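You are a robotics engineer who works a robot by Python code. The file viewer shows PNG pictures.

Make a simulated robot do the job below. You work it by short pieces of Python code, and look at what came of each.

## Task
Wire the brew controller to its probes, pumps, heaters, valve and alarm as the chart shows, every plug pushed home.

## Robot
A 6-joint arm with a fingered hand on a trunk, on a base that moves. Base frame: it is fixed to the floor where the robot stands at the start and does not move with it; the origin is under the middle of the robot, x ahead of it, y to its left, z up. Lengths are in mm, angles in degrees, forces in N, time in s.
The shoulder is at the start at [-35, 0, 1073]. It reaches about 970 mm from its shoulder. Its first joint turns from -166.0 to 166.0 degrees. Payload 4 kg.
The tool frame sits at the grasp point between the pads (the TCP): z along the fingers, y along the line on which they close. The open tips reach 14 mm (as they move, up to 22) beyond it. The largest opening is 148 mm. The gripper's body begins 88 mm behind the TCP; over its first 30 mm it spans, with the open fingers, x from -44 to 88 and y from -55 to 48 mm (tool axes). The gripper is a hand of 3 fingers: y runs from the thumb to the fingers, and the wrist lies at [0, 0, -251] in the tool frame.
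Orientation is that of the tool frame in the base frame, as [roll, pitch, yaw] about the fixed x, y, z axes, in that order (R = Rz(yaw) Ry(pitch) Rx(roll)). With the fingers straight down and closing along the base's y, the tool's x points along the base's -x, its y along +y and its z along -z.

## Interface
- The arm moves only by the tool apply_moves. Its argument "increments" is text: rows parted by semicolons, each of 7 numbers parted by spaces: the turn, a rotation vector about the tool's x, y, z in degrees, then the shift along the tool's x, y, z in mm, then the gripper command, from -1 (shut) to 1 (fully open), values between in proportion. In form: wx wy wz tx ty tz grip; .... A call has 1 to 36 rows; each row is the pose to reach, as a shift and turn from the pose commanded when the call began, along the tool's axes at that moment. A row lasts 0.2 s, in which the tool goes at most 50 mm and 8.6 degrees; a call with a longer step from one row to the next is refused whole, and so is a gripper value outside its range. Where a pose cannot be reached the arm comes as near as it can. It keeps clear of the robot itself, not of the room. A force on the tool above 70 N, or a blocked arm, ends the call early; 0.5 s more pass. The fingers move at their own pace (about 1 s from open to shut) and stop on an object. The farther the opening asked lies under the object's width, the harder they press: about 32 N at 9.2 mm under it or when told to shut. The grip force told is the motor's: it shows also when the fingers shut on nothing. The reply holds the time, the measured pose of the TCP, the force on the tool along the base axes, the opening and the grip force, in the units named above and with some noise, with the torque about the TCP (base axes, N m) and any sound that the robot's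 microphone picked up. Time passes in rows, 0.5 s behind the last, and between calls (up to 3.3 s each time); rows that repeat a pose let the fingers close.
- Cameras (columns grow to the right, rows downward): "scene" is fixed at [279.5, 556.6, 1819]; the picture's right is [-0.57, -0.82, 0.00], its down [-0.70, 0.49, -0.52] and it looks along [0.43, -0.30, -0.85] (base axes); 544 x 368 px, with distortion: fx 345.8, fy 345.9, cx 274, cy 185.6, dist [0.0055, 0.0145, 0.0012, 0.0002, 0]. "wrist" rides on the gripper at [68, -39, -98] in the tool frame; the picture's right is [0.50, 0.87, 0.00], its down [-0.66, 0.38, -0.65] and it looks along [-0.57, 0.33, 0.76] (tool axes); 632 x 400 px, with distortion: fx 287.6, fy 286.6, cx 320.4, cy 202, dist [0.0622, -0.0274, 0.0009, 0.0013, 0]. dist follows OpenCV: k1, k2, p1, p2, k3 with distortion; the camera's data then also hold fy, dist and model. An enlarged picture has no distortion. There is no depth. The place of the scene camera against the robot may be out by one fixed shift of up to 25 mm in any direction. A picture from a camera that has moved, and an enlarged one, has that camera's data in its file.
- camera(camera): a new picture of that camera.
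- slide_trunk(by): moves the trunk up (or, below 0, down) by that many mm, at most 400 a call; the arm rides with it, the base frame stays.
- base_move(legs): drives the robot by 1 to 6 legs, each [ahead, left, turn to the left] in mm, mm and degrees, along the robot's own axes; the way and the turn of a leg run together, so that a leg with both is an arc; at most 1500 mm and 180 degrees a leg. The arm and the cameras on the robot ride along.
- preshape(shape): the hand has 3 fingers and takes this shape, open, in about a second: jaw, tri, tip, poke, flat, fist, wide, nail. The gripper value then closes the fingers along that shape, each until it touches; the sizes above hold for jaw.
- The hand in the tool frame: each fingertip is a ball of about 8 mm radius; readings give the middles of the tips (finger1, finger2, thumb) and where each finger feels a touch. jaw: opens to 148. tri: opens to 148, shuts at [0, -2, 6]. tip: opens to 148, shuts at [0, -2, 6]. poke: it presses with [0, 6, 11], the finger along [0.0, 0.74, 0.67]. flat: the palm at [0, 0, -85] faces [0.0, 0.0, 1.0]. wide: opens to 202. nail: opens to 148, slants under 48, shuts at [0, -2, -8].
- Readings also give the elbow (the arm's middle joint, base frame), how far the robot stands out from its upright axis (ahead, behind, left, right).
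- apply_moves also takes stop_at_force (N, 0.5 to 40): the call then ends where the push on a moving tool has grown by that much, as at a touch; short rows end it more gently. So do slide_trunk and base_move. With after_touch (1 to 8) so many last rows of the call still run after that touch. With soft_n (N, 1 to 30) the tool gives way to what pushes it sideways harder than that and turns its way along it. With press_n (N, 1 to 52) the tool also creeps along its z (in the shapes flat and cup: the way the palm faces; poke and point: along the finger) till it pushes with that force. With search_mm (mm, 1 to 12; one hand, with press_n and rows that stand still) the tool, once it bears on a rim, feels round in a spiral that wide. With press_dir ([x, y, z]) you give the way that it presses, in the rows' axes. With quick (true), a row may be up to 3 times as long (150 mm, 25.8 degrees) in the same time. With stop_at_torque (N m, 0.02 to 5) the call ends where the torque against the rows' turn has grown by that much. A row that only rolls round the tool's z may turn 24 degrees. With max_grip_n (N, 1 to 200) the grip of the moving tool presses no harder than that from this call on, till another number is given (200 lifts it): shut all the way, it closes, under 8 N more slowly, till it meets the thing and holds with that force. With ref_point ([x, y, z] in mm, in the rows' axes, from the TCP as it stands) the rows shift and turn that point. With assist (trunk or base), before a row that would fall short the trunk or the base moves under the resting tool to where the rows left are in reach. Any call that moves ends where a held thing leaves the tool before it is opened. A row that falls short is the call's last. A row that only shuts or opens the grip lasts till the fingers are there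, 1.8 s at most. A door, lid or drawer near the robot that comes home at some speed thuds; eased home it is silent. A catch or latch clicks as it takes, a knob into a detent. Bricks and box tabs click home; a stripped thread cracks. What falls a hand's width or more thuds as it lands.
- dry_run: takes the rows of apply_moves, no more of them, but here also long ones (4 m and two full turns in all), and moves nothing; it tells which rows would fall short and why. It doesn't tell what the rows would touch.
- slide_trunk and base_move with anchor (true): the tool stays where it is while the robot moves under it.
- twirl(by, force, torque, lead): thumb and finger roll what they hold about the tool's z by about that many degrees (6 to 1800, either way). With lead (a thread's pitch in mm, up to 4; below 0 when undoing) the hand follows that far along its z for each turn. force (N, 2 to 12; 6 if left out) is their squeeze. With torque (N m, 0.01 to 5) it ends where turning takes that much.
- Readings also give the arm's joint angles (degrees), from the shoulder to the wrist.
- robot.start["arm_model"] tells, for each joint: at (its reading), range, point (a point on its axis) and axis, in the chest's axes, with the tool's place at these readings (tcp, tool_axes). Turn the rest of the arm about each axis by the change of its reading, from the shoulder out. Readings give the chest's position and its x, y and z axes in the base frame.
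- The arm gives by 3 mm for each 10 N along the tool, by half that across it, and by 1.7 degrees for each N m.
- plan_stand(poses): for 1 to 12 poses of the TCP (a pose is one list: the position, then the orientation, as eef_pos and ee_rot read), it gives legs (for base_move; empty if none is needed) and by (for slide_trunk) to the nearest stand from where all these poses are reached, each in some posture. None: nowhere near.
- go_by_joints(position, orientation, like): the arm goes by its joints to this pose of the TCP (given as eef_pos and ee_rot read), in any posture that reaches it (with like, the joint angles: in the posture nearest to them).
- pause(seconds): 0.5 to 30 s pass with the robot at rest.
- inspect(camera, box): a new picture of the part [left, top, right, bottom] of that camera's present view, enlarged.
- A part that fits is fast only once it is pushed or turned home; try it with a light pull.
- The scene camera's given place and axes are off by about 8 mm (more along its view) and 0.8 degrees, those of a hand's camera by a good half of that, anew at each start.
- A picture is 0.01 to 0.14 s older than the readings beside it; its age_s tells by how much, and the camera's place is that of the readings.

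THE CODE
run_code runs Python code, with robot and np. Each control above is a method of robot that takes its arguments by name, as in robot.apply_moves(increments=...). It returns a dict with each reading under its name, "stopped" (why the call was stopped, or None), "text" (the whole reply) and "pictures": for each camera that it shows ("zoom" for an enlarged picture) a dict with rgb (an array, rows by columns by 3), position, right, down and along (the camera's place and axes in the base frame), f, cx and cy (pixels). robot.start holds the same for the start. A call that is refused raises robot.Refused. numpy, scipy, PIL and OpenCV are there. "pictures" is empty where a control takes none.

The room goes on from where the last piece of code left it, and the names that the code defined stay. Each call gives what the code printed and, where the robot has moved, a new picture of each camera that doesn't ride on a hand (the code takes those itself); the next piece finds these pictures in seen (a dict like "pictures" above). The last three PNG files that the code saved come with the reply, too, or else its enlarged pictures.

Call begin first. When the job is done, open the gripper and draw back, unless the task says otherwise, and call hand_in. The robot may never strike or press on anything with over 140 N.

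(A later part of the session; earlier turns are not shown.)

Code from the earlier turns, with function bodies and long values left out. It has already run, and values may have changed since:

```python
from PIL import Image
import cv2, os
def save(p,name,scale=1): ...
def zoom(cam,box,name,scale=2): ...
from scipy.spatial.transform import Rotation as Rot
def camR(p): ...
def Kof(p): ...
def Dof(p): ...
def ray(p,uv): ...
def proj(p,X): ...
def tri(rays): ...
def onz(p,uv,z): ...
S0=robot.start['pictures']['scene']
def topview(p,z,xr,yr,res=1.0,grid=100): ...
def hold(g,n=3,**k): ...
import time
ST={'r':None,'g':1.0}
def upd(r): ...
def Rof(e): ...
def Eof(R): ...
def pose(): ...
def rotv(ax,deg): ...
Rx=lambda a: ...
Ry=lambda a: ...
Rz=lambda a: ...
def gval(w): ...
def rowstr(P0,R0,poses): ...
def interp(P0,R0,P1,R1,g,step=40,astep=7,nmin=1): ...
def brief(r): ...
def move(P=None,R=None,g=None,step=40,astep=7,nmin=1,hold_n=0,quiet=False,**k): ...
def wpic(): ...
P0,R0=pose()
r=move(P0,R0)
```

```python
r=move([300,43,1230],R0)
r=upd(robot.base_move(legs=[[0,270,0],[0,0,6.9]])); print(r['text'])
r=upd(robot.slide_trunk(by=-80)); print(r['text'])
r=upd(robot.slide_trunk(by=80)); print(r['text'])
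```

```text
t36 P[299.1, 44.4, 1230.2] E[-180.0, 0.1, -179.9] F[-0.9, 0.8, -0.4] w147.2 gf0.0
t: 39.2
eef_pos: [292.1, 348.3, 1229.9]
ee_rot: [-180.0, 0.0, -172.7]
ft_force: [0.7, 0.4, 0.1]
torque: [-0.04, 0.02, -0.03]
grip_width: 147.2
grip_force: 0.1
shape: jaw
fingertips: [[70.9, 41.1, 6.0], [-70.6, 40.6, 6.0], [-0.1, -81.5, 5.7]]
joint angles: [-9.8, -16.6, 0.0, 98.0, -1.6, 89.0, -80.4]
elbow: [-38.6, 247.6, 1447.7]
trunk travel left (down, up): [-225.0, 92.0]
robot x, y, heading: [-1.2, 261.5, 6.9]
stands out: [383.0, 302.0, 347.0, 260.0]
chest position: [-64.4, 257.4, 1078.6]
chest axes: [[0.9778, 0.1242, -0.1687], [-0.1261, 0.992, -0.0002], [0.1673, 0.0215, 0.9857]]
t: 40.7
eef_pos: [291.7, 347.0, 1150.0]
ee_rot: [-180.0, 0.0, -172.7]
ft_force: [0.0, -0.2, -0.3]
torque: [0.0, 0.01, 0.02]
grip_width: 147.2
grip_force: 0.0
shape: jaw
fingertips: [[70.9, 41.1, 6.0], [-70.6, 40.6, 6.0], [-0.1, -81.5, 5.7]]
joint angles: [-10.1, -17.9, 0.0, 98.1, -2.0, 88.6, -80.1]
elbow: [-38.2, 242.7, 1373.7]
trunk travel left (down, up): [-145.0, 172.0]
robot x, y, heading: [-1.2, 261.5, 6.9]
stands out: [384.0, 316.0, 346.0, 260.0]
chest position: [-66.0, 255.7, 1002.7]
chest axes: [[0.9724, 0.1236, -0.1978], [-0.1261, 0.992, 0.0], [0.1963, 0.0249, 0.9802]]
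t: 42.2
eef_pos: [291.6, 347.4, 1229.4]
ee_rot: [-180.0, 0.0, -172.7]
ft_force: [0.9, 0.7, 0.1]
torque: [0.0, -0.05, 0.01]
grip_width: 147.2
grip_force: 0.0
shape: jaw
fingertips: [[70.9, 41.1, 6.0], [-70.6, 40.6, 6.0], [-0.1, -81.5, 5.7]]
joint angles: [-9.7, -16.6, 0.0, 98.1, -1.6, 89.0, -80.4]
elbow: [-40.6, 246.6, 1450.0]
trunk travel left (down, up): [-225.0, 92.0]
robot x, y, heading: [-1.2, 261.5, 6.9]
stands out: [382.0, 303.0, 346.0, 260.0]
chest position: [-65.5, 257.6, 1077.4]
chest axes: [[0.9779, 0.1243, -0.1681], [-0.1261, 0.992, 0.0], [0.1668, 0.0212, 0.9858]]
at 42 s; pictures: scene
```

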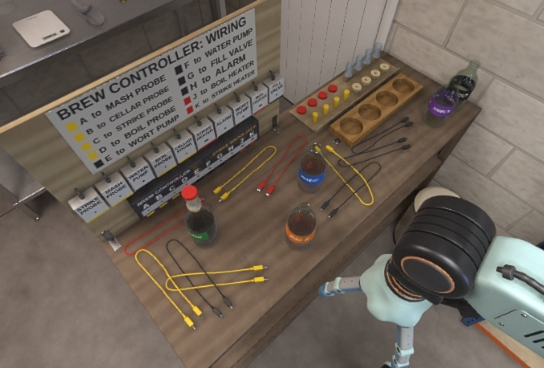

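```python
from scipy.optimize import least_squares
AM=robot.start['arm_model']; JI=[0,1,3,4,5,6]
_at=np.array(AM['at']); _pt=np.array(AM['point']); _ax=np.array(AM['axis']); _rg=np.array(AM['range'])
_ta=np.array(AM['tool_axes']).T; U,_,Vt=np.linalg.svd(_ta); _ta=U@Vt
def chest(r=None):
    r=r or ST['r']; M=np.array(r['chest axes']).T; U,_,Vt=np.linalg.svd(M); return np.array(r['chest position'],float),U@Vt
def fk(q,ch=None,pts=False):
    cP,cR=ch or chest(); R=np.eye(3); t=np.zeros(3); J=[]
    for k,i in enumerate(JI):
        J.append(cP+cR@(R@_pt[i]+t))
        Ri=rotv(_ax[i],q[k]-_at[i]) if abs(q[k]-_at[i])>1e-9 else np.eye(3); ti=_pt[i]-Ri@_pt[i]
        t=R@ti+t; R=R@Ri
    P=cP+cR@(R@np.array(AM['tcp'])+t); RR=cR@R@_ta
    return (P,RR,J) if pts else (P,RR)
def qnow(): return np.array(ST['r']['joint angles'])[JI]
def ik(P,R,q0=None,ch=None,bound=True):
    q0=qnow() if q0 is None else np.array(q0,float); lo,hi=_rg[JI,0],_rg[JI,1]
    def f(q):
        p,r=fk(q,ch); return np.r_[p-P,200*Rot.from_matrix(R.T@r).as_rotvec()]
    s=least_squares(f,np.clip(q0,lo+.1,hi-.1),bounds=(lo,hi),max_nfev=60) if bound else least_squares(f,q0,max_nfev=60)
    return s.x,float(np.linalg.norm(s.fun))
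print(fk(qnow())[0],pose()[0])
P1,R1=pose()
r=move([110,560,1230],R1); print(r['stands out'],r['joint angles'],fk(qnow())[0])
save(wpic(),'a.png',1.5)
r=move(P1,R1)
```

```text
[ 290.51  348.02 1229.46] [ 291.6  347.4 1229.4]
t44 P[141.0, 522.6, 1230.5] E[-179.9, 0.1, -172.7] F[-1.0, -0.8, -0.7] w147.2 gf0.1 | out of reach, approached as far as the arm can: row 6 (row 6: the arm would meet the robot's body; short by 8.0 mm and 0.0 degrees)
[260.0, 302.0, 346.0, 260.0] [-60.4, -16.0, 0.0, 101.2, -8.6, 90.0, -30.0] [ 141.85  523.62 1230.66]
t46 P[292.0, 348.8, 1230.9] E[179.7, -0.3, -172.7] F[-0.3, 0.0, -0.8] w147.2 gf0.0
at 45 s; pictures: scene, a.png
```

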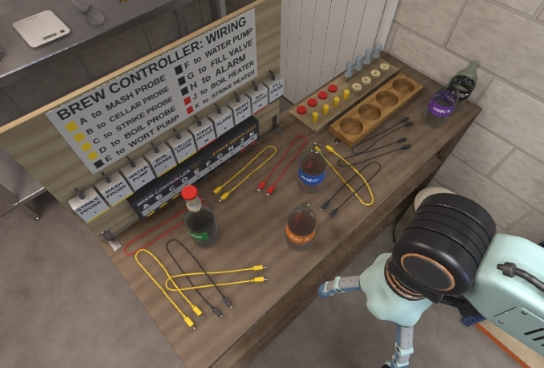

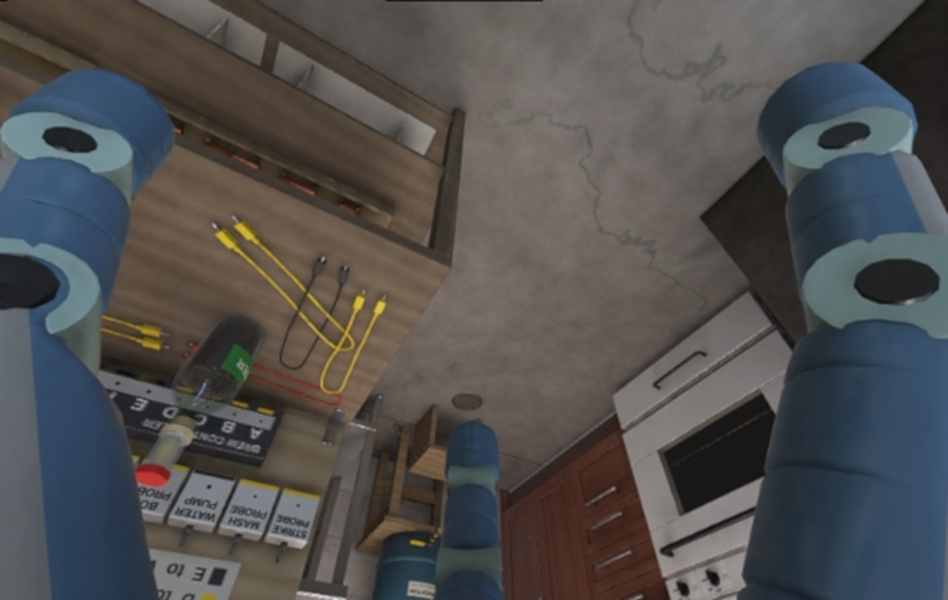

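```python
PSI=6.9
def RT(): return Rz(PSI)
def W(u,v,z): return RT()@np.array([u,v,z],float)
def T(P): return (RT().T@np.array(P,float).T).T
def RH(yaw,a,roll=0):
    s,c=np.sin(np.radians(a)),np.cos(np.radians(a))
    M=np.array([[0,-1,0],[-c,0,-s],[s,0,-c]],float).T
    return RT()@Rz(yaw)@M@Rz(roll)
r=upd(robot.base_move(legs=[[160,0,0]])); print(brief(r),r['robot x, y, heading'],T(list(r['robot x, y, heading'][:2])+[0]))
CAMP=np.array([68,-39,-98.]); 
p=wpic(); P,R=pose(); print(R.T@(p['position']-P),R.T@camR(p))
for nm,(u,v,z,yaw,a,roll) in {'a':(620,240,1150,0,30,-120),'b':(620,240,1150,0,30,90),'c':(620,240,1150,0,30,60)}.items():
    print(nm,ik(W(u,v,z),RH(yaw,a,roll),q0=[0,10,90,0,50,0]))
```

```text
t47 P[451.1, 368.8, 1232.3] E[180.0, 0.0, -172.7] F[-0.9, 0.5, -0.2] w147.2 gf0.0 [160.9, 290.5, 7.3] [194.63 269.07   0.  ]
[ 65.83 -39.35 -96.5 ] [[ 0.5  -0.65 -0.57]
 [ 0.87  0.38  0.33]
 [ 0.   -0.65  0.76]]
a (array([  5.16, -15.47, 115.66,   4.82,  40.32,  52.64]), 2.702876148448742e-11)
b (array([  5.16, -15.48, 115.67,   4.83,  40.32, -97.37]), 1.5579721339531727e-11)
c (array([   5.16,  -15.48,  115.67,    4.83,   40.32, -127.37]), 7.427124120741328e-13)
at 47 s; pictures: scene
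```

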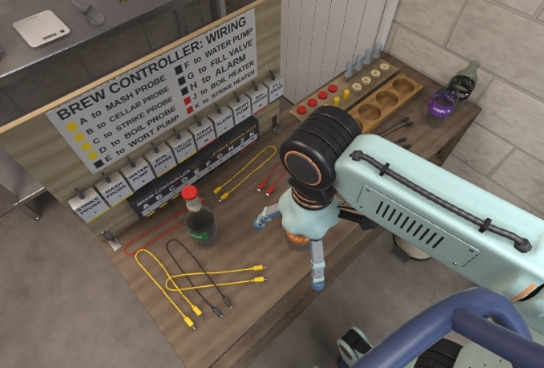

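```python
r=upd(robot.pause(seconds=0.5)); p=wpic(); P,R=pose(); print(R.T@(p['position']-P),R.T@camR(p))
CAMR=R.T@camR(p)
def lookat(C,X,iroll=180):
    al=(X-C)/np.linalg.norm(X-C); ri=np.cross(al,[0,0,1.]); ri/=np.linalg.norm(ri); dn=np.cross(al,ri)
    Rc=np.array([ri,dn,al]).T@Rz(iroll); R=Rc@CAMR.T
    return C-R@CAMP,R
def snap(box=None):
    r=upd(robot.pause(seconds=0.5))
    p=wpic() if box is None else robot.inspect(camera='wrist',box=[int(b) for b in box])['pictures']['zoom']
    p['P'],p['R']=pose(); return p
def up(p,name,scale=1.5):
    im=Image.fromarray(p['rgb'].astype(np.uint8)); im=im.resize((int(im.width*scale),int(im.height*scale)),Image.LANCZOS)
    if p['down'][2]>0: im=im.rotate(180)
    im.save(name)
P,R=lookat(W(660,260,1200),W(1020,260,850)); print(T(P),ik(P,R))
r=move(P,R); p=snap(); up(p,'a.png',2); V=[p]
```

```text
[ 65.69 -39.78 -97.3 ] [[ 0.5  -0.66 -0.57]
 [ 0.87  0.38  0.33]
 [-0.   -0.65  0.76]]
[ 746.64  259.59 1109.21] (array([  0.84,  20.04,  69.85,   0.13,  75.4 , -60.45]), 2.6935643097086596e-13)
t50 P[708.9, 346.5, 1107.7] E[177.5, 4.4, 156.9] F[0.7, 0.2, 0.1] w147.2 gf0.2
at 51 s; pictures: scene, a.png
```

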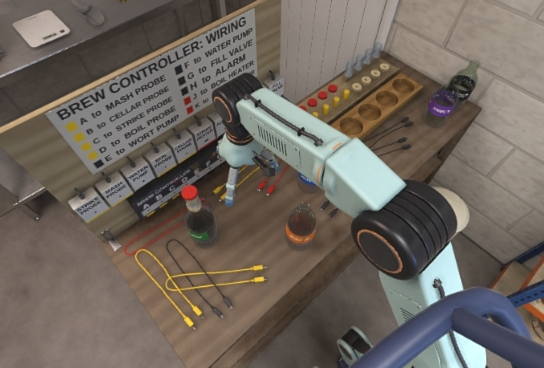

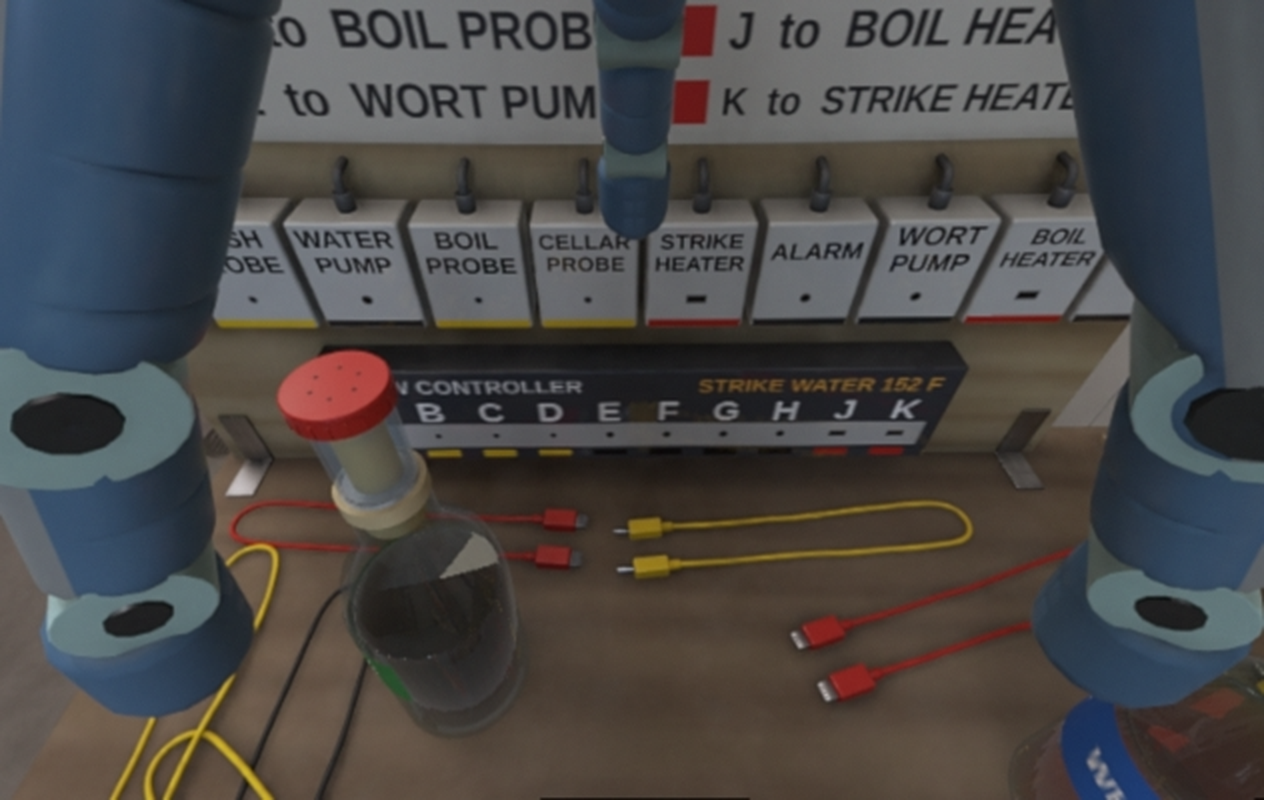

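```python
def zbox(p,X,w=60):
    u,v=proj(p,X)[0]; h=w*400/632; 
    l=np.clip(u-w/2,0,632-w); t=np.clip(v-h/2,0,400-h)
    return [int(round(l)),int(round(t)),int(round(l+w)),int(round(t+h))]
def zm(box,cam='wrist'):
    p=robot.inspect(camera=cam,box=[int(b) for b in box])['pictures']['zoom']; p['P'],p['R']=pose(); return p
def img(p,rot=None):
    im=Image.fromarray(p['rgb'].astype(np.uint8))
    if (p['down'][2]>0 if rot is None else rot): im=im.rotate(180)
    return im
def sheet(ims,name,cols=2,scale=1):
    ims=[i.resize((int(i.width*scale),int(i.height*scale)),Image.LANCZOS) for i in ims]
    w=max(i.width for i in ims);h=max(i.height for i in ims); rows=(len(ims)+cols-1)//cols
    S=Image.new('RGB',(w*cols,h*rows))
    for k,i in enumerate(ims): S.paste(i,((k%cols)*w,(k//cols)*h))
    S.save(name)
def fromup(x,y,s=2): return (631.5-x/s,399.5-y/s)
ims=[]
for (x,y) in [(590,540),(830,660),(865,432),(696,298)]:
    u,v=fromup(x,y); z=zm([u-45,v-28,u+45,v+28]); ims.append(img(z))
print(z['rgb'].shape,z['f'],z['cx'],z['cy'],z['along'],p['along'])
sheet(ims,'a.png')
P,R=lookat(W(640,60,1180),W(1020,150,870)); r=move(P,R); p=snap(); up(p,'b.png',2); V.append(p)
```

```text
(396, 632, 3) 2026.8 578.4 -139.9 [ 0.71  0.09 -0.7 ] [ 0.71  0.09 -0.7 ]
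t52 P[717.6, 168.6, 1097.8] E[174.6, 9.0, 169.5] F[0.5, 0.2, -0.7] w147.2 gf0.1
at 53 s; pictures: scene, a.png, b.png
```

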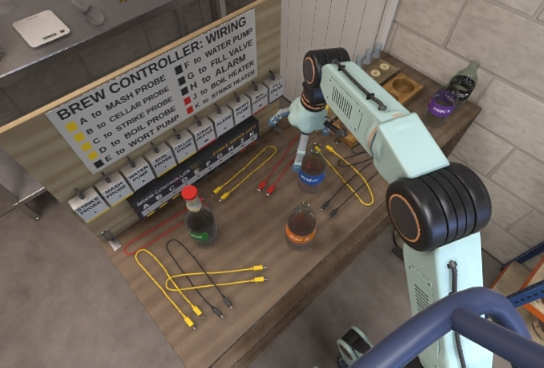

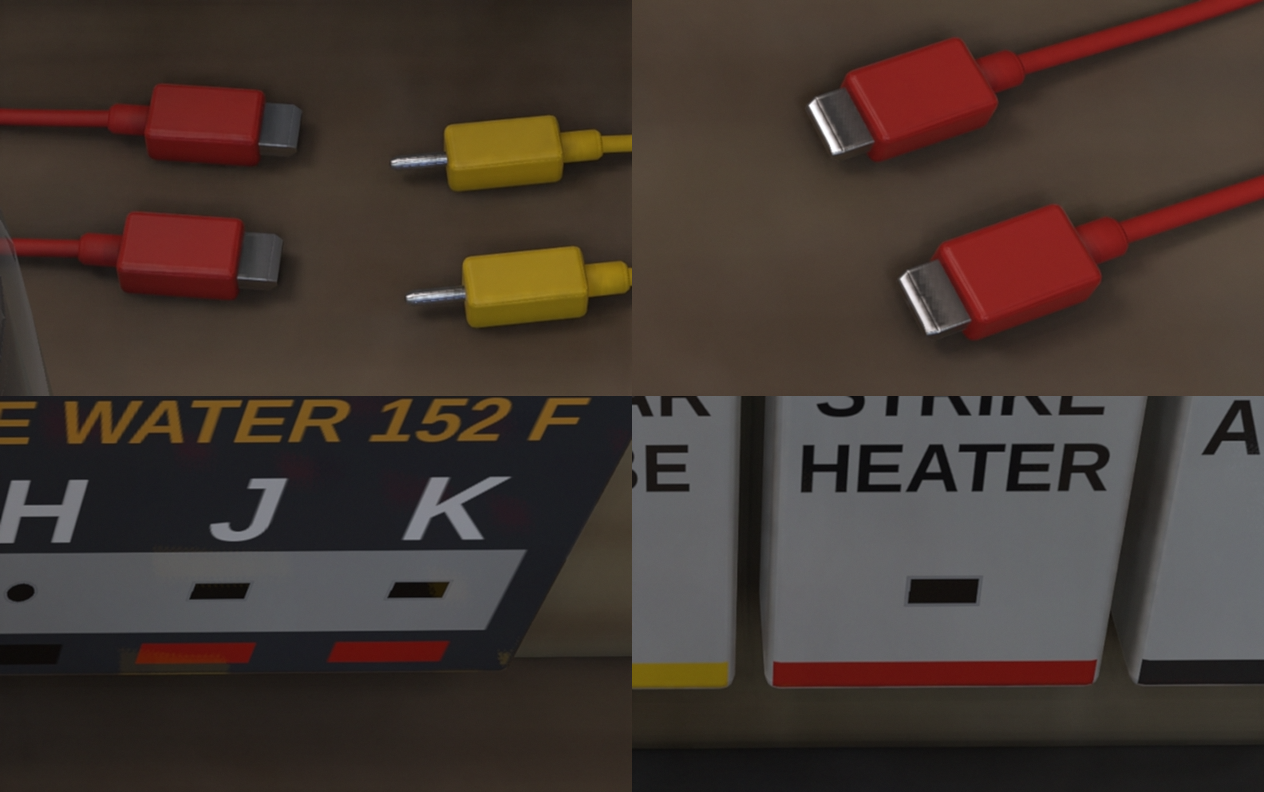

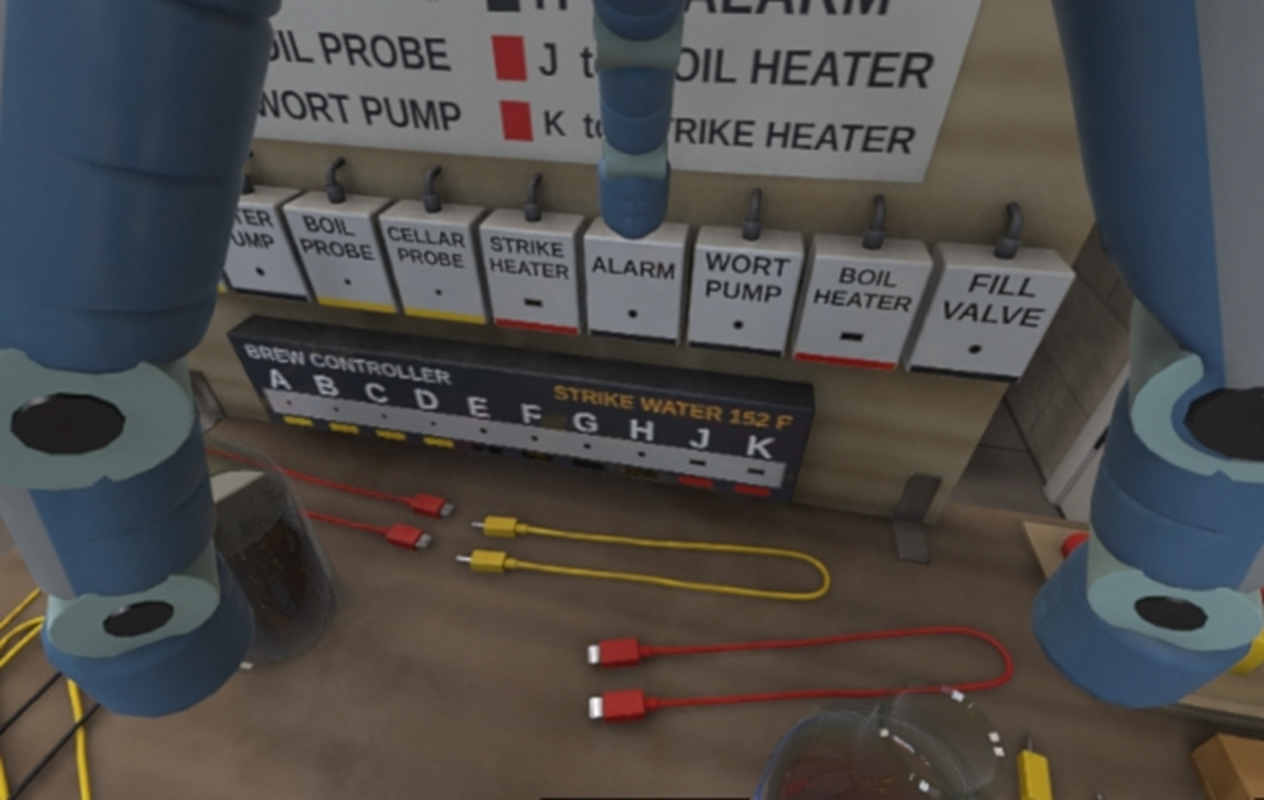

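```python
m0={'WATER':(367,299),'BOILP':(478,300),'CELLAR':(587,299),'STRIKEH':(696,299),'ALARM':(805,297),'WORT':(915,296),'BOILH':(1027,295),'B':(438,435),'C':(496,435),'D':(553,435),'E':(610,434),'F':(666,434),'G':(723,433),'H':(780,433),'J':(837,433),'K':(895,432),'y1':(645,527),'y2':(651,565),'r1':(821,630),'r2':(851,680)}
m1={'WATER':(260,271),'BOILP':(347,281),'CELLAR':(438,292),'STRIKEH':(533,302),'ALARM':(632,313),'WORT':(738,325),'BOILH':(851,336),'B':(335,409),'C':(384,416),'D':(433,423),'E':(483,430),'F':(534,438),'G':(587,446),'H':(641,454),'J':(697,462),'K':(756,471),'y1':(501,524),'y2':(488,559),'r1':(620,649),'r2':(624,702)}
X0={}
for k in m0:
    X,e=tri([ray(V[0],fromup(*m0[k])),ray(V[1],fromup(*m1[k]))]); X0[k]=X; print(k,T(X),e)
```

```text
WATER [986.42 430.96 970.3 ] [1.12, 1.12]
BOILP [986.43 356.55 970.59] [0.73, 0.73]
CELLAR [987.79 282.57 970.39] [1.08, 1.08]
STRIKEH [987.96 207.92 970.95] [0.52, 0.52]
ALARM [988.47 133.99 971.54] [0.8, 0.8]
WORT [990.19  59.65 970.59] [0.77, 0.77]
BOILH [990.18 -13.84 971.25] [0.28, 0.28]
B [985.86 414.39 832.71] [1.37, 1.37]
C [986.98 365.95 831.93] [1.0, 1.0]
D [987.11 317.56 832.23] [0.68, 0.68]
E [987.14 269.01 833.38] [0.75, 0.75]
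F [987.76 221.27 832.79] [0.72, 0.72]
G [988.44 172.77 833.  ] [1.0, 1.0]
H [988.1  124.73 833.81] [0.8, 0.8]
J [988.56  76.88 834.01] [0.44, 0.44]
K [990.01  28.14 833.5 ] [0.69, 0.69]
y1 [935.02 238.95 772.82] [0.3, 0.3]
y2 [898.63 235.11 773.38] [0.6, 0.6]
r1 [848.11 110.84 772.1 ] [0.03, 0.03]
r2 [812.66  99.7  773.89] [0.19, 0.19]
at 53 s; pictures: none, as the robot has not moved
```

```python
UPN=['STRIKEP','MASH','WATER','BOILP','CELLAR','STRIKEH','ALARM','WORT','BOILH','FILL']; LON=list('ABCDEFGHJK')
SOCK={}
for i,k in enumerate(UPN): v=430.96+(2-i)*74.2; SOCK[k]=W(987.7-(v-250)*0.008,v,970.8)
for i,k in enumerate(LON): v=414.3+(1-i)*48.25; SOCK[k]=W(987.5-(v-250)*0.008,v,833)
def find_hole(z,X,tol_mm=7):
    g=cv2.GaussianBlur(z['rgb'].astype(np.float32).mean(2),(0,0),1.5)
    uv=proj(z,X)[0]; dist=np.linalg.norm(X-z['position']); s=z['f']/dist
    h,w=g.shape; yy,xx=np.mgrid[:h,:w]; near=(xx-uv[0])**2+(yy-uv[1])**2<(9*s)**2
    if near.sum()<50: return None
    bg=np.percentile(g[near],70); m=(g<bg*0.55).astype(np.uint8)
    n,lab,st,ce=cv2.connectedComponentsWithStats(m); best=None
    for i in range(1,n):
        a=st[i,4]/s**2; d=np.linalg.norm(ce[i]-uv)/s
        x,y,ww,hh=st[i,:4]
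        if x==0 or y==0 or x+ww>=w or y+hh>=h: continue
        fill=st[i,4]/cv2.contourArea(cv2.convexHull(np.argwhere(lab==i)[:,::-1].astype(np.int32))+0) if st[i,4]>20 else 0
        if 4<a<110 and d<tol_mm and fill>0.9 and (best is None or d<best[0]): best=(d,ce[i],a)
    return best
OBS=[]
def collect(tag,names=None):
    p=snap(); n=0
    for k,X in SOCK.items():
        if names and k not in names: continue
        u,v=proj(p,X)[0]
        if not(25<u<607 and 18<v<382) or (X-p['position'])@p['along']<0: continue
        z=zm(zbox(p,X,60)); b=find_hole(z,X)
        if b is not None:
            K=Kof(z); OBS.append(dict(tag=tag,k=k,n=np.array([(b[1][0]-K[0,2])/K[0,0],(b[1][1]-K[1,2])/K[1,1]]),C=np.array(z['position']),Rc=camR(z),a=b[2],d=b[0],P=z['P'],R=z['R'])); n+=1
    print(tag,n,'holes'); return p
HP=np.array([[79,49,14],[-79,49,14],[0,-90,14],[0,0,-251],[90,-52,-98],[60,0,-251],[-60,0,-251],[0,60,-251],[0,-60,-251]],float)
t0=time.time(); collect(0); print(time.time()-t0,ST['r']['t'])
views=[((650,-40,1190),(990,130,890),140),((660,120,1200),(990,200,890),215),((660,300,1200),(990,250,890),130),((650,450,1210),(990,400,890),180),((660,560,1220),(990,420,890),225),((600,330,1170),(990,330,920),250),((620,200,1170),(990,300,920),110),((760,250,1230),(990,250,900),180)]
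PL=[]
for C,X,ro in views:
    P,R=lookat(W(*C),W(*X),ro); q,e=ik(P,R,[0,20,70,0,70,-60]); H=T(P+HP@R.T); print(q,round(e,1),H[:,2].min().round(),H[:,0].max().round()); PL.append((P,R))
```

```text
0 18 holes
14.540074110031128 53.1
[  26.07   12.5    88.65    2.58   39.68 -140.66] 0.0 1054.0 794.0
[ 24.07  28.33  60.37  28.65  87.22 -74.25] 0.0 1066.0 840.0
[-16.9   20.7   76.07 -38.84  75.85 -61.02] 0.0 1059.0 832.0
[-19.35  23.    63.91  -6.27  78.47 -31.33] 0.0 1102.0 831.0
[-22.44  12.7   84.51   7.84  43.94  13.53] 0.0 1082.0 804.0
[ 12.77   4.19 113.27  72.44  50.06 -70.92] 0.0 1037.0 777.0
[-11.15   1.58 116.77 -78.7   37.61 -53.57] 0.0 1034.0 774.0
[  1.65  50.35  12.08   0.09 109.01 -61.21] 22.3 1101.0 919.0
at 53 s; pictures: scene, 089_zoom.png, 090_zoom.png, 091_zoom.png
```

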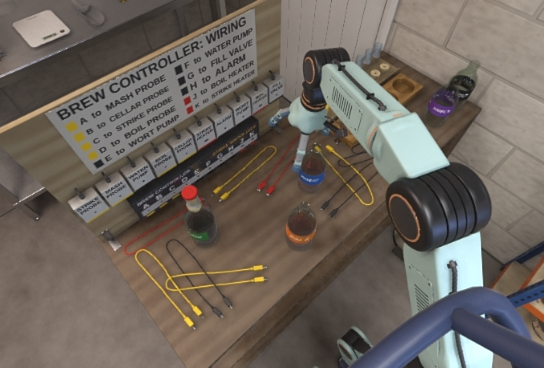

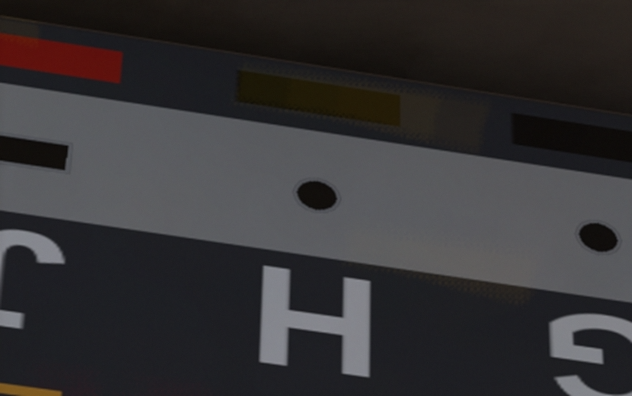

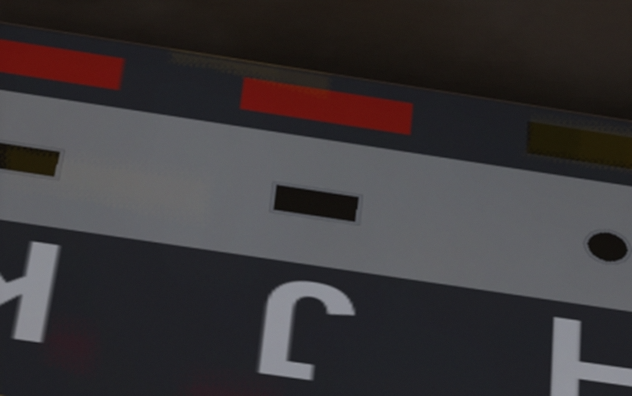

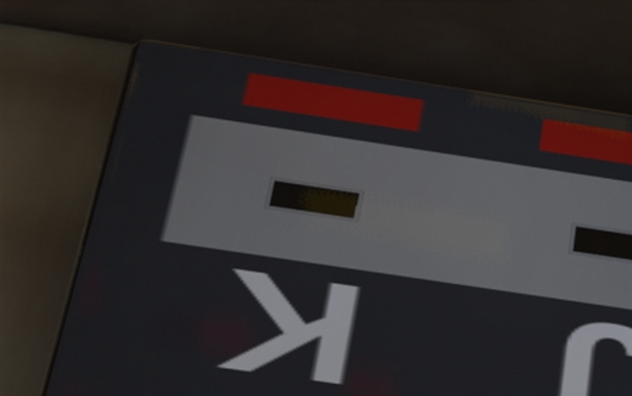

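```python
VP=[]
for i,(P,R) in enumerate(PL[:7]):
    H=T(P+HP@R.T); P=P+[0,0,max(0,1085-H[:,2].min())]
    # check the way
    P0,R0=pose(); L=interp(P0,R0,P,R,1); zmin=min((p+HP@rr.T)[:,2].min() for p,rr,_ in L)
    if zmin<1070:
        Pm,Rm,_=L[len(L)//2]; move(Pm+[0,0,1085-zmin],Rm,quiet=True)
    r=move(P,R); VP.append(collect(i+1))
sheet([img(p) for p in VP],'a.png',cols=3,scale=0.8)
```

```text
t55 P[733.0, 92.7, 1141.9] E[-154.2, 17.3, -144.1] F[-0.5, -0.4, 0.0] w147.2 gf0.1
1 19 holes
t58 P[723.1, 229.6, 1133.0] E[157.6, -11.5, 147.2] F[-0.6, -0.5, -0.2] w147.2 gf0.1
2 19 holes
t62 P[708.6, 371.6, 1137.2] E[-147.2, 12.1, -171.2] F[0.0, -0.2, -0.2] w147.2 gf0.1
3 17 holes
t64 P[681.1, 521.6, 1123.1] E[177.3, 5.5, 148.6] F[1.0, 0.1, 0.3] w147.2 gf0.1
4 16 holes
t67 P[675.2, 613.2, 1132.2] E[153.4, -17.9, 104.7] F[-0.2, -0.3, 0.1] w147.2 gf0.0
5 11 holes
t69 P[658.5, 417.8, 1150.2] E[133.9, -30.7, 120.3] F[-0.6, -0.1, -0.2] w147.2 gf0.1
6 17 holes
t74 P[690.0, 307.9, 1152.3] E[-128.5, 15.5, -130.2] F[-0.3, 0.6, 0.7] w147.2 gf0.1
7 17 holes
at 75 s; pictures: scene, a.png
```

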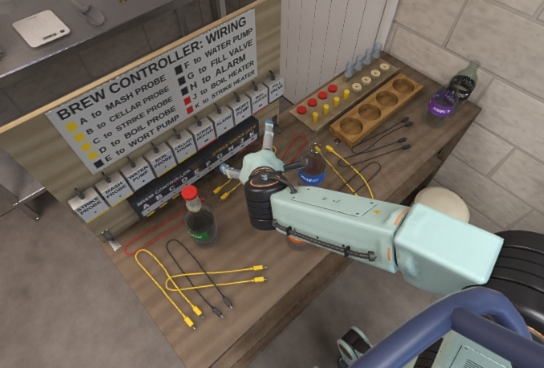

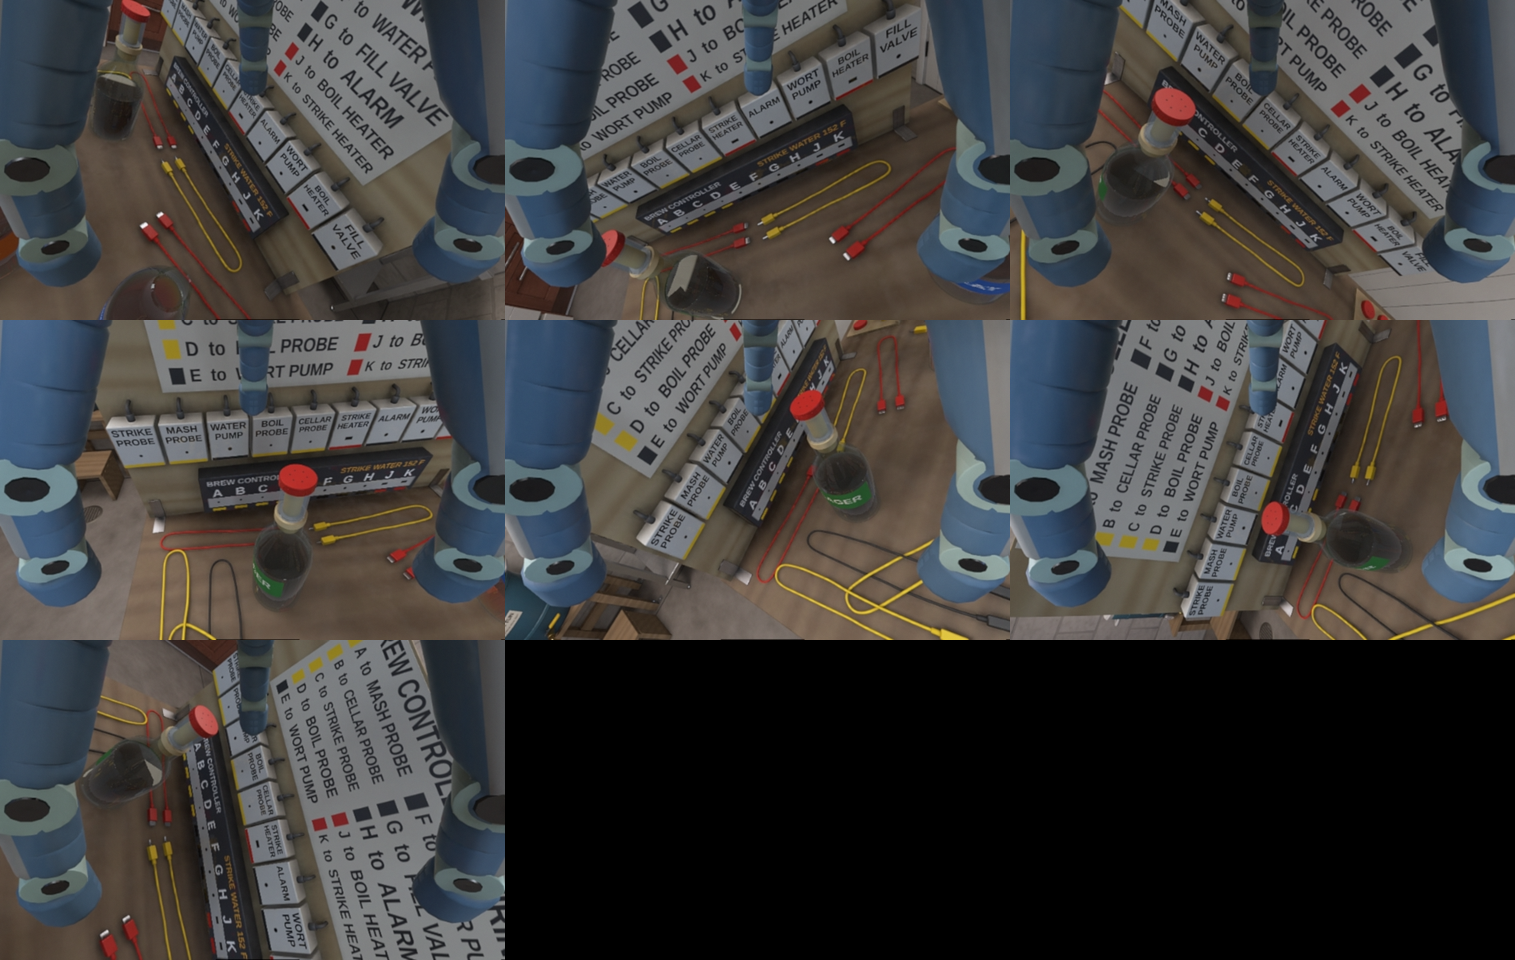

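```python
names=list(SOCK)
for tg in range(8):
    o=[x for x in OBS if x['tag']==tg]
    A=np.array([x['R'].T@(x['C']-x['P']) for x in o]); B=np.array([np.degrees(Rot.from_matrix(CAMR.T@x['R'].T@x['Rc']).as_rotvec()) for x in o])
    print(tg,A.mean(0),A.std(0),B.mean(0),B.std(0))
def ba(OBS,useP=False):
    def res(x):
        dw,dt=x[:3],x[3:6]; Xs=x[6:].reshape(-1,3); dR=Rot.from_rotvec(dw).as_matrix(); out=[]
        for o in OBS:
            Rc=o['Rc']; C=o['C']
            if useP: Rc=o['R']@CAMR; C=o['P']+o['R']@CAMP
            Xc=(Rc@dR).T@(Xs[names.index(o['k'])]-C-Rc@dt); out+=list((Xc[:2]/Xc[2]-o['n'])*400)
        return np.array(out)
    s=least_squares(res,np.r_[np.zeros(6),np.ravel([SOCK[k] for k in names])],loss='soft_l1',f_scale=0.4,x_scale=np.r_[[.002]*3,[1]*63])
    return s
for useP in (True,False):
    s=ba(OBS,useP); e=s.fun.reshape(-1,2); print('dw',np.degrees(s.x[:3]),'dt',s.x[3:6],'rms',np.sqrt((e**2).mean()),np.median(abs(e)))
    cov=np.linalg.inv(s.jac.T@s.jac)*0.3**2; print(np.sqrt(np.diag(cov))[3:9])
for tg in range(8): ii=[i for i,o in enumerate(OBS) if o['tag']==tg]; print(tg,np.median(e[ii],0),e[ii].std(0))
for k,X in zip(names,s.x[6:].reshape(-1,3)): print(k,T(X))
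```

```text
0 [ 68.21 -38.42 -98.59] [0. 0. 0.] [-0.05 -0.08 -0.04] [0. 0. 0.]
1 [ 66.65 -42.33 -96.94] [0. 0. 0.] [-0.08 -0.03  0.03] [0. 0. 0.]
2 [ 67.26 -38.06 -97.6 ] [0. 0. 0.] [ 0.09 -0.13 -0.01] [0. 0. 0.]
3 [ 66.6  -38.89 -97.17] [0. 0. 0.] [-0.02 -0.11  0.13] [0. 0. 0.]
4 [ 66.61 -38.92 -96.06] [0. 0. 0.] [-0.11 -0.12  0.1 ] [0. 0. 0.]
5 [ 68.54 -37.52 -97.57] [0. 0. 0.] [ 0.01 -0.1   0.09] [0. 0. 0.]
6 [ 69.04 -37.69 -97.58] [0. 0. 0.] [-0.17 -0.11 -0.  ] [0. 0. 0.]
7 [ 68.11 -38.7  -95.97] [0. 0. 0.] [-0.03 -0.19  0.03] [0. 0. 0.]
dw [-0.42 -0.41  0.36] dt [ 4.44 -3.55  7.7 ] rms 0.5012429496187565 0.25889595644766894
[0.37 0.49 0.48 0.71 0.44 0.55]
dw [-0.23 -0.28  0.3 ] dt [ 4.29 -0.94 11.56] rms 0.4192547616802491 0.2573998348852802
[0.4  0.42 0.5  0.55 0.39 0.51]
0 [-0.21  0.28] [0.06 0.09]
1 [ 0.72 -0.38] [0.13 0.08]
2 [0.42 0.22] [0.11 0.22]
3 [-0.02 -0.06] [0.2  0.11]
4 [ 0.15 -0.24] [0.08 0.13]
5 [0.1  0.35] [0.08 0.13]
6 [-0.78 -0.11] [0.14 0.14]
7 [-0.78  0.09] [0.21 0.08]
STRIKEP [993.73 580.37 965.02]
MASH [994.05 506.42 964.98]
WATER [994.07 432.63 965.16]
BOILP [994.49 358.92 965.11]
CELLAR [994.72 285.15 965.24]
STRIKEH [995.45 211.46 965.01]
ALARM [995.91 137.74 964.96]
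WORT [996.2   64.04 965.1 ]
BOILH [996.95  -9.85 964.86]
FILL [997.11 -83.38 965.04]
A [993.91 463.77 828.34]
B [994.   415.91 828.22]
C [994.45 367.92 828.51]
D [994.83 320.28 828.13]
E [995.24 272.45 828.04]
F [995.04 224.51 828.73]
G [995.43 176.7  828.64]
H [995.78 128.87 828.58]
J [996.07  80.99 828.47]
K [996.37  33.18 828.56]
at 75 s; pictures: none, as the robot has not moved
```

```python
for i in range(8):
    r=upd(robot.pause(seconds=1.0)); p=wpic(); z=zm([300,180,360,218]) if 0 else zm(zbox(p,SOCK['G'],60) if i==0 else bx0)
    if i==0: bx0=zbox(p,SOCK['G'],60)
    b=find_hole(z,SOCK['G']); print(r['eef_pos'],r['ee_rot'],np.array(p['position']),np.array(p['along']).round(4).tolist(),b[1],r['chest position'])
Image.new('RGB',(8,8)).save('a.png')
```

```text
[690.0, 307.8, 1152.1] [-128.5, 15.6, -130.3] [ 593.   272.3 1220.5] [0.7767, 0.3135, -0.5464] [308.69 187.45] [96.7, 277.4, 1078.0]
[690.0, 307.8, 1152.1] [-128.5, 15.6, -130.3] [ 593.   272.3 1220.5] [0.7767, 0.3135, -0.5464] [308.78 187.49] [96.7, 277.4, 1078.0]
[690.0, 307.8, 1152.1] [-128.5, 15.6, -130.3] [ 592.9  272.3 1220.5] [0.7767, 0.3135, -0.5463] [308.88 187.4 ] [96.7, 277.4, 1078.0]
[690.0, 307.8, 1152.1] [-128.5, 15.6, -130.3] [ 592.9  272.3 1220.5] [0.7767, 0.3135, -0.5463] [308.85 187.34] [96.7, 277.4, 1078.0]
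[690.0, 307.8, 1152.1] [-128.5, 15.6, -130.3] [ 593.   272.3 1220.5] [0.7767, 0.3135, -0.5463] [308.82 187.36] [96.7, 277.4, 1078.0]
[690.0, 307.8, 1152.1] [-128.5, 15.6, -130.3] [ 593.   272.3 1220.5] [0.7767, 0.3135, -0.5464] [308.81 187.51] [96.7, 277.4, 1078.0]
[690.0, 307.8, 1152.1] [-128.5, 15.6, -130.3] [ 592.9  272.3 1220.5] [0.7767, 0.3135, -0.5463] [308.84 187.52] [96.7, 277.4, 1078.0]
[690.0, 307.8, 1152.0] [-128.5, 15.6, -130.3] [ 593.   272.3 1220.5] [0.7767, 0.3135, -0.5463] [308.78 187.35] [96.7, 277.4, 1078.0]
at 83 s; pictures: scene, a.png
```

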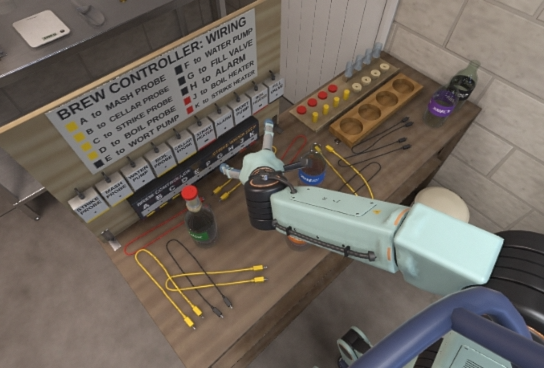

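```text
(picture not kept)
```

```python
P00,R00=pose(); p00=wpic(); Rc0=camR(p00); dist=(SOCK['G']-p00['position'])@Rc0[:,2]
ex=R00.T@Rc0[:,0]; cum=0
for st in [0,1,1,1,2,2,3,-5,-5,0,10,-10]:
    d=ex*st; cum+=st
    r=upd(robot.apply_moves(increments='0 0 0 %.3f %.3f %.3f 1;'%tuple(d)+'0 0 0 %.3f %.3f %.3f 1'%tuple(d))); p=wpic(); z=zm(bx0); b=find_hole(z,SOCK['G'],12)
    if st==0 and cum==0 and 'b00' not in globals(): b00=b[1]
    print(cum,'read',Rc0.T@(np.array(r['eef_pos'])-P00),np.degrees(Rot.from_matrix(R00.T@Rof(r['ee_rot'])).as_rotvec()),'cam',Rc0.T@(p['position']-p00['position']),np.degrees(Rot.from_matrix(Rc0.T@camR(p)).as_rotvec()),'seen',-(b[1]-b00)/z['f']*dist)
Image.new('RGB',(8,8)).save('a.png')
```

```text
0 read [0. 0. 0.] [0. 0. 0.] cam [ 0.06  0.02 -0.08] [0. 0. 0.] seen [-0. -0.]
1 read [1.05 0.19 1.89] [0. 0. 0.] cam [-1.09  0.04  0.32] [-0.07  0.07 -0.01] seen [ 0.64 -0.04]
2 read [ 1.5  -0.01  0.39] [0. 0. 0.] cam [1.37 0.02 0.04] [-0.06  0.05  0.02] seen [2.3  0.34]
3 read [ 1.64 -1.3   1.36] [0. 0. 0.] cam [ 1.37  0.08 -0.46] [-0.06  0.01  0.04] seen [ 2.61 -0.51]
5 read [ 4.11 -0.79  1.72] [0. 0. 0.] cam [ 2.75  0.64 -1.07] [-0.14  0.1   0.01] seen [ 4.2  -0.25]
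7 read [ 6.72 -0.81  0.14] [0. 0. 0.] cam [ 4.43  1.89 -1.01] [-0.01  0.06 -0.05] seen [ 6.52 -0.05]
10 read [ 8.92 -1.54 -0.12] [0. 0. 0.] cam [ 7.84 -0.44 -1.1 ] [-0.01 -0.05  0.06] seen [ 9.23 -0.31]
5 read [ 5.84 -0.13  1.94] [-0.   -0.06  0.08] cam [3.71 0.78 0.36] [-0.02  0.1   0.03] seen [ 5.75 -0.1 ]
0 read [-1.02 -1.35  0.95] [ 0.1  -0.12  0.16] cam [-1.94 -0.21  0.12] [-0.08  0.07  0.06] seen [-0.26 -0.38]
0 read [-0.67 -1.26  0.86] [ 0.1  -0.12  0.16] cam [-1.59 -0.12  0.03] [-0.09  0.06  0.06] seen [ 0.01 -0.24]
10 read [ 9.12 -1.45  0.18] [ 0.1  -0.12  0.16] cam [ 7.29 -0.14 -0.16] [-0.11  0.02 -0.02] seen [ 9.39 -0.6 ]
0 read [-0.26 -0.17  1.56] [-0.1  -0.06  0.08] cam [-1.65 -1.05 -0.36] [ 0.    0.15 -0.06] seen [ 0.1  -0.69]
at 89 s; pictures: scene, a.png
```

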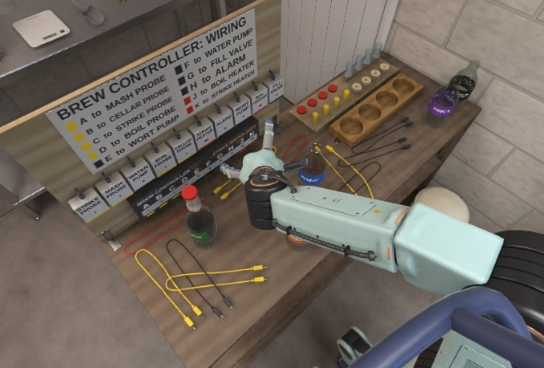

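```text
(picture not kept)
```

```python
CAMP0=np.array([68,-39,-98.]); CAMR0=CAMR@Rot.from_rotvec(np.radians([-0.05,-0.11,0.04])).as_matrix()
CAL={'R':CAMR0@Rot.from_rotvec(np.radians([-0.3,-0.3,0.31])).as_matrix(),'P':CAMP0+CAMR0@np.array([4.3,-2.2,9.5])}
def meas(r=None):
    r=r or ST['r']; return np.array(r['eef_pos'],float),Rof(r['ee_rot'])
def pose(): return ST['P'].copy(),ST['R'].copy()
def resync(r):
    ST['r']=r; ST['P'],ST['R']=meas(r); return r
def blend(Pm,Rm,kp,kr):
    ST['P']=ST['P']+kp*(Pm-ST['P']); ST['R']=ST['R']@Rot.from_rotvec(kr*Rot.from_matrix(ST['R'].T@Rm).as_rotvec()).as_matrix()
def run(L,**k):
    P0,R0=pose(); r=robot.apply_moves(increments=rowstr(P0,R0,L),**k); ST['r']=r; ST['g']=L[-1][2]
    Pm,Rm=meas(r); P1,R1,_=L[-1]
    big=np.linalg.norm(P1-P0)>25 or np.degrees(Rot.from_matrix(R0.T@R1).magnitude())>4
    if r['stopped'] or np.linalg.norm(Pm-P1)>4 or any(x in k for x in('press_n','soft_n')): resync(r)
    else:
        ST['P'],ST['R']=np.array(P1,float),R1
        if np.linalg.norm(r['ft_force'])<3: blend(Pm,Rm,0.4 if big else 0.15,0.7 if big else 0.3)
    return r
def move(P=None,R=None,g=None,step=40,astep=7,nmin=1,hold_n=0,quiet=False,**k):
    P0,R0=pose(); P=P0 if P is None else np.array(P,float); R=R0 if R is None else R
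    if g is None: g=ST['g']
    L=interp(P0,R0,P,R,g,step,astep,nmin); L+= [L[-1]]*hold_n
    while L:
        r=run(L[:36],**k); L=L[36:]
        if r['stopped'] or 'out of reach' in r['text']: break
    if not quiet: print(brief(r))
    return r
def brief(r):
    s='t%.0f T%s F%s w%.1f gf%.1f q%s'%(r['t'],T(r['eef_pos']).round(1),T(r.get('mean force',r['ft_force'])).round(1),r['grip_width'],r['grip_force'],np.array(r['joint angles'])[JI].round().astype(int))
    if r['stopped']: s+=' STOP:'+str(r['stopped'])
    known=('t:','eef_pos','ee_rot','ft_force','mean force','torque','grip_','shape','fingertips','joint angles','elbow','joints allow','trunk travel','robot x','stands out','chest ')
    ex=[l for l in r['text'].split('\n') if not l.startswith(known)]
    return s+(' | '+' | '.join(ex) if ex else '')
def fixcam(p):
    P,R=pose(); Rn=camR(p)@CAMR0.T; Pn=np.array(p['position'])-R@CAMP0
    p['raw']=(np.array(p['position']),camR(p)); p['rd']=meas()
    if np.linalg.norm(Pn-P)>5: P,R=Pn,Rn
    P=P+0.3*(Pn-P); R=R@Rot.from_rotvec(0.3*Rot.from_matrix(R.T@Rn).as_rotvec()).as_matrix()
    p['P'],p['R']=P,R; Rc=R@CAL['R']; p['position']=P+R@CAL['P']; p['right'],p['down'],p['along']=Rc.T
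    return p
def wpic(): return fixcam(robot.camera(camera='wrist')['pictures']['wrist'])
def zm(box,cam='wrist'):
    p=robot.inspect(camera=cam,box=[int(b) for b in box])['pictures']['zoom']
    return fixcam(p) if cam=='wrist' else p
def snap():
    ST['r']=robot.pause(seconds=0.5); return wpic()
def blank(): Image.new('RGB',(4,4)).save('a.png')
resync(robot.pause(seconds=0.5))
BV=[]
for C,X in [((520,330,1230),(720,130,850)),((520,0,1230),(720,130,850)),((600,520,1240),(800,350,880))]:
    P,R=lookat(W(*C),W(*X),180); H=T(P+HP@R.T); print(ik(P,R),H[:,2].min())
    if H[:,2].min()>1075: r=move(P,R); BV.append(snap())
for i,p in enumerate(BV): up(p,'abc'[i]+'.png',2)
```

```text
(array([ -0.06,  -2.88,  99.98,   2.98,  76.17, -15.34]), 3.4502362636165394e-13) 1105.9131113180706
t94 T[ 570.   279.4 1127.3] F[-0.8  0.3  0.3] w147.2 gf0.2 q[  0  -3 100   3  76 -15]
(array([  28.67,    8.72,   87.15,   -3.04,   79.77, -120.47]), 1.981736103164711e-13) 1093.4093151256386
t97 T[ 572.1   33.1 1122.2] F[0.3 0.3 0.2] w147.2 gf0.0 q[  29    9   87   -3   80 -120]
(array([-23.28,  17.16,  71.17,   0.37,  84.87,   3.77]), 1.6578445649662372e-13) 1114.3166042839853
t101 T[ 650.7  474.2 1133.5] F[ 0.9 -0.9 -0.3] w147.2 gf0.2 q[-23  17  72   0  84   4]
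at 101 s; pictures: scene, a.png, b.png, c.png
```

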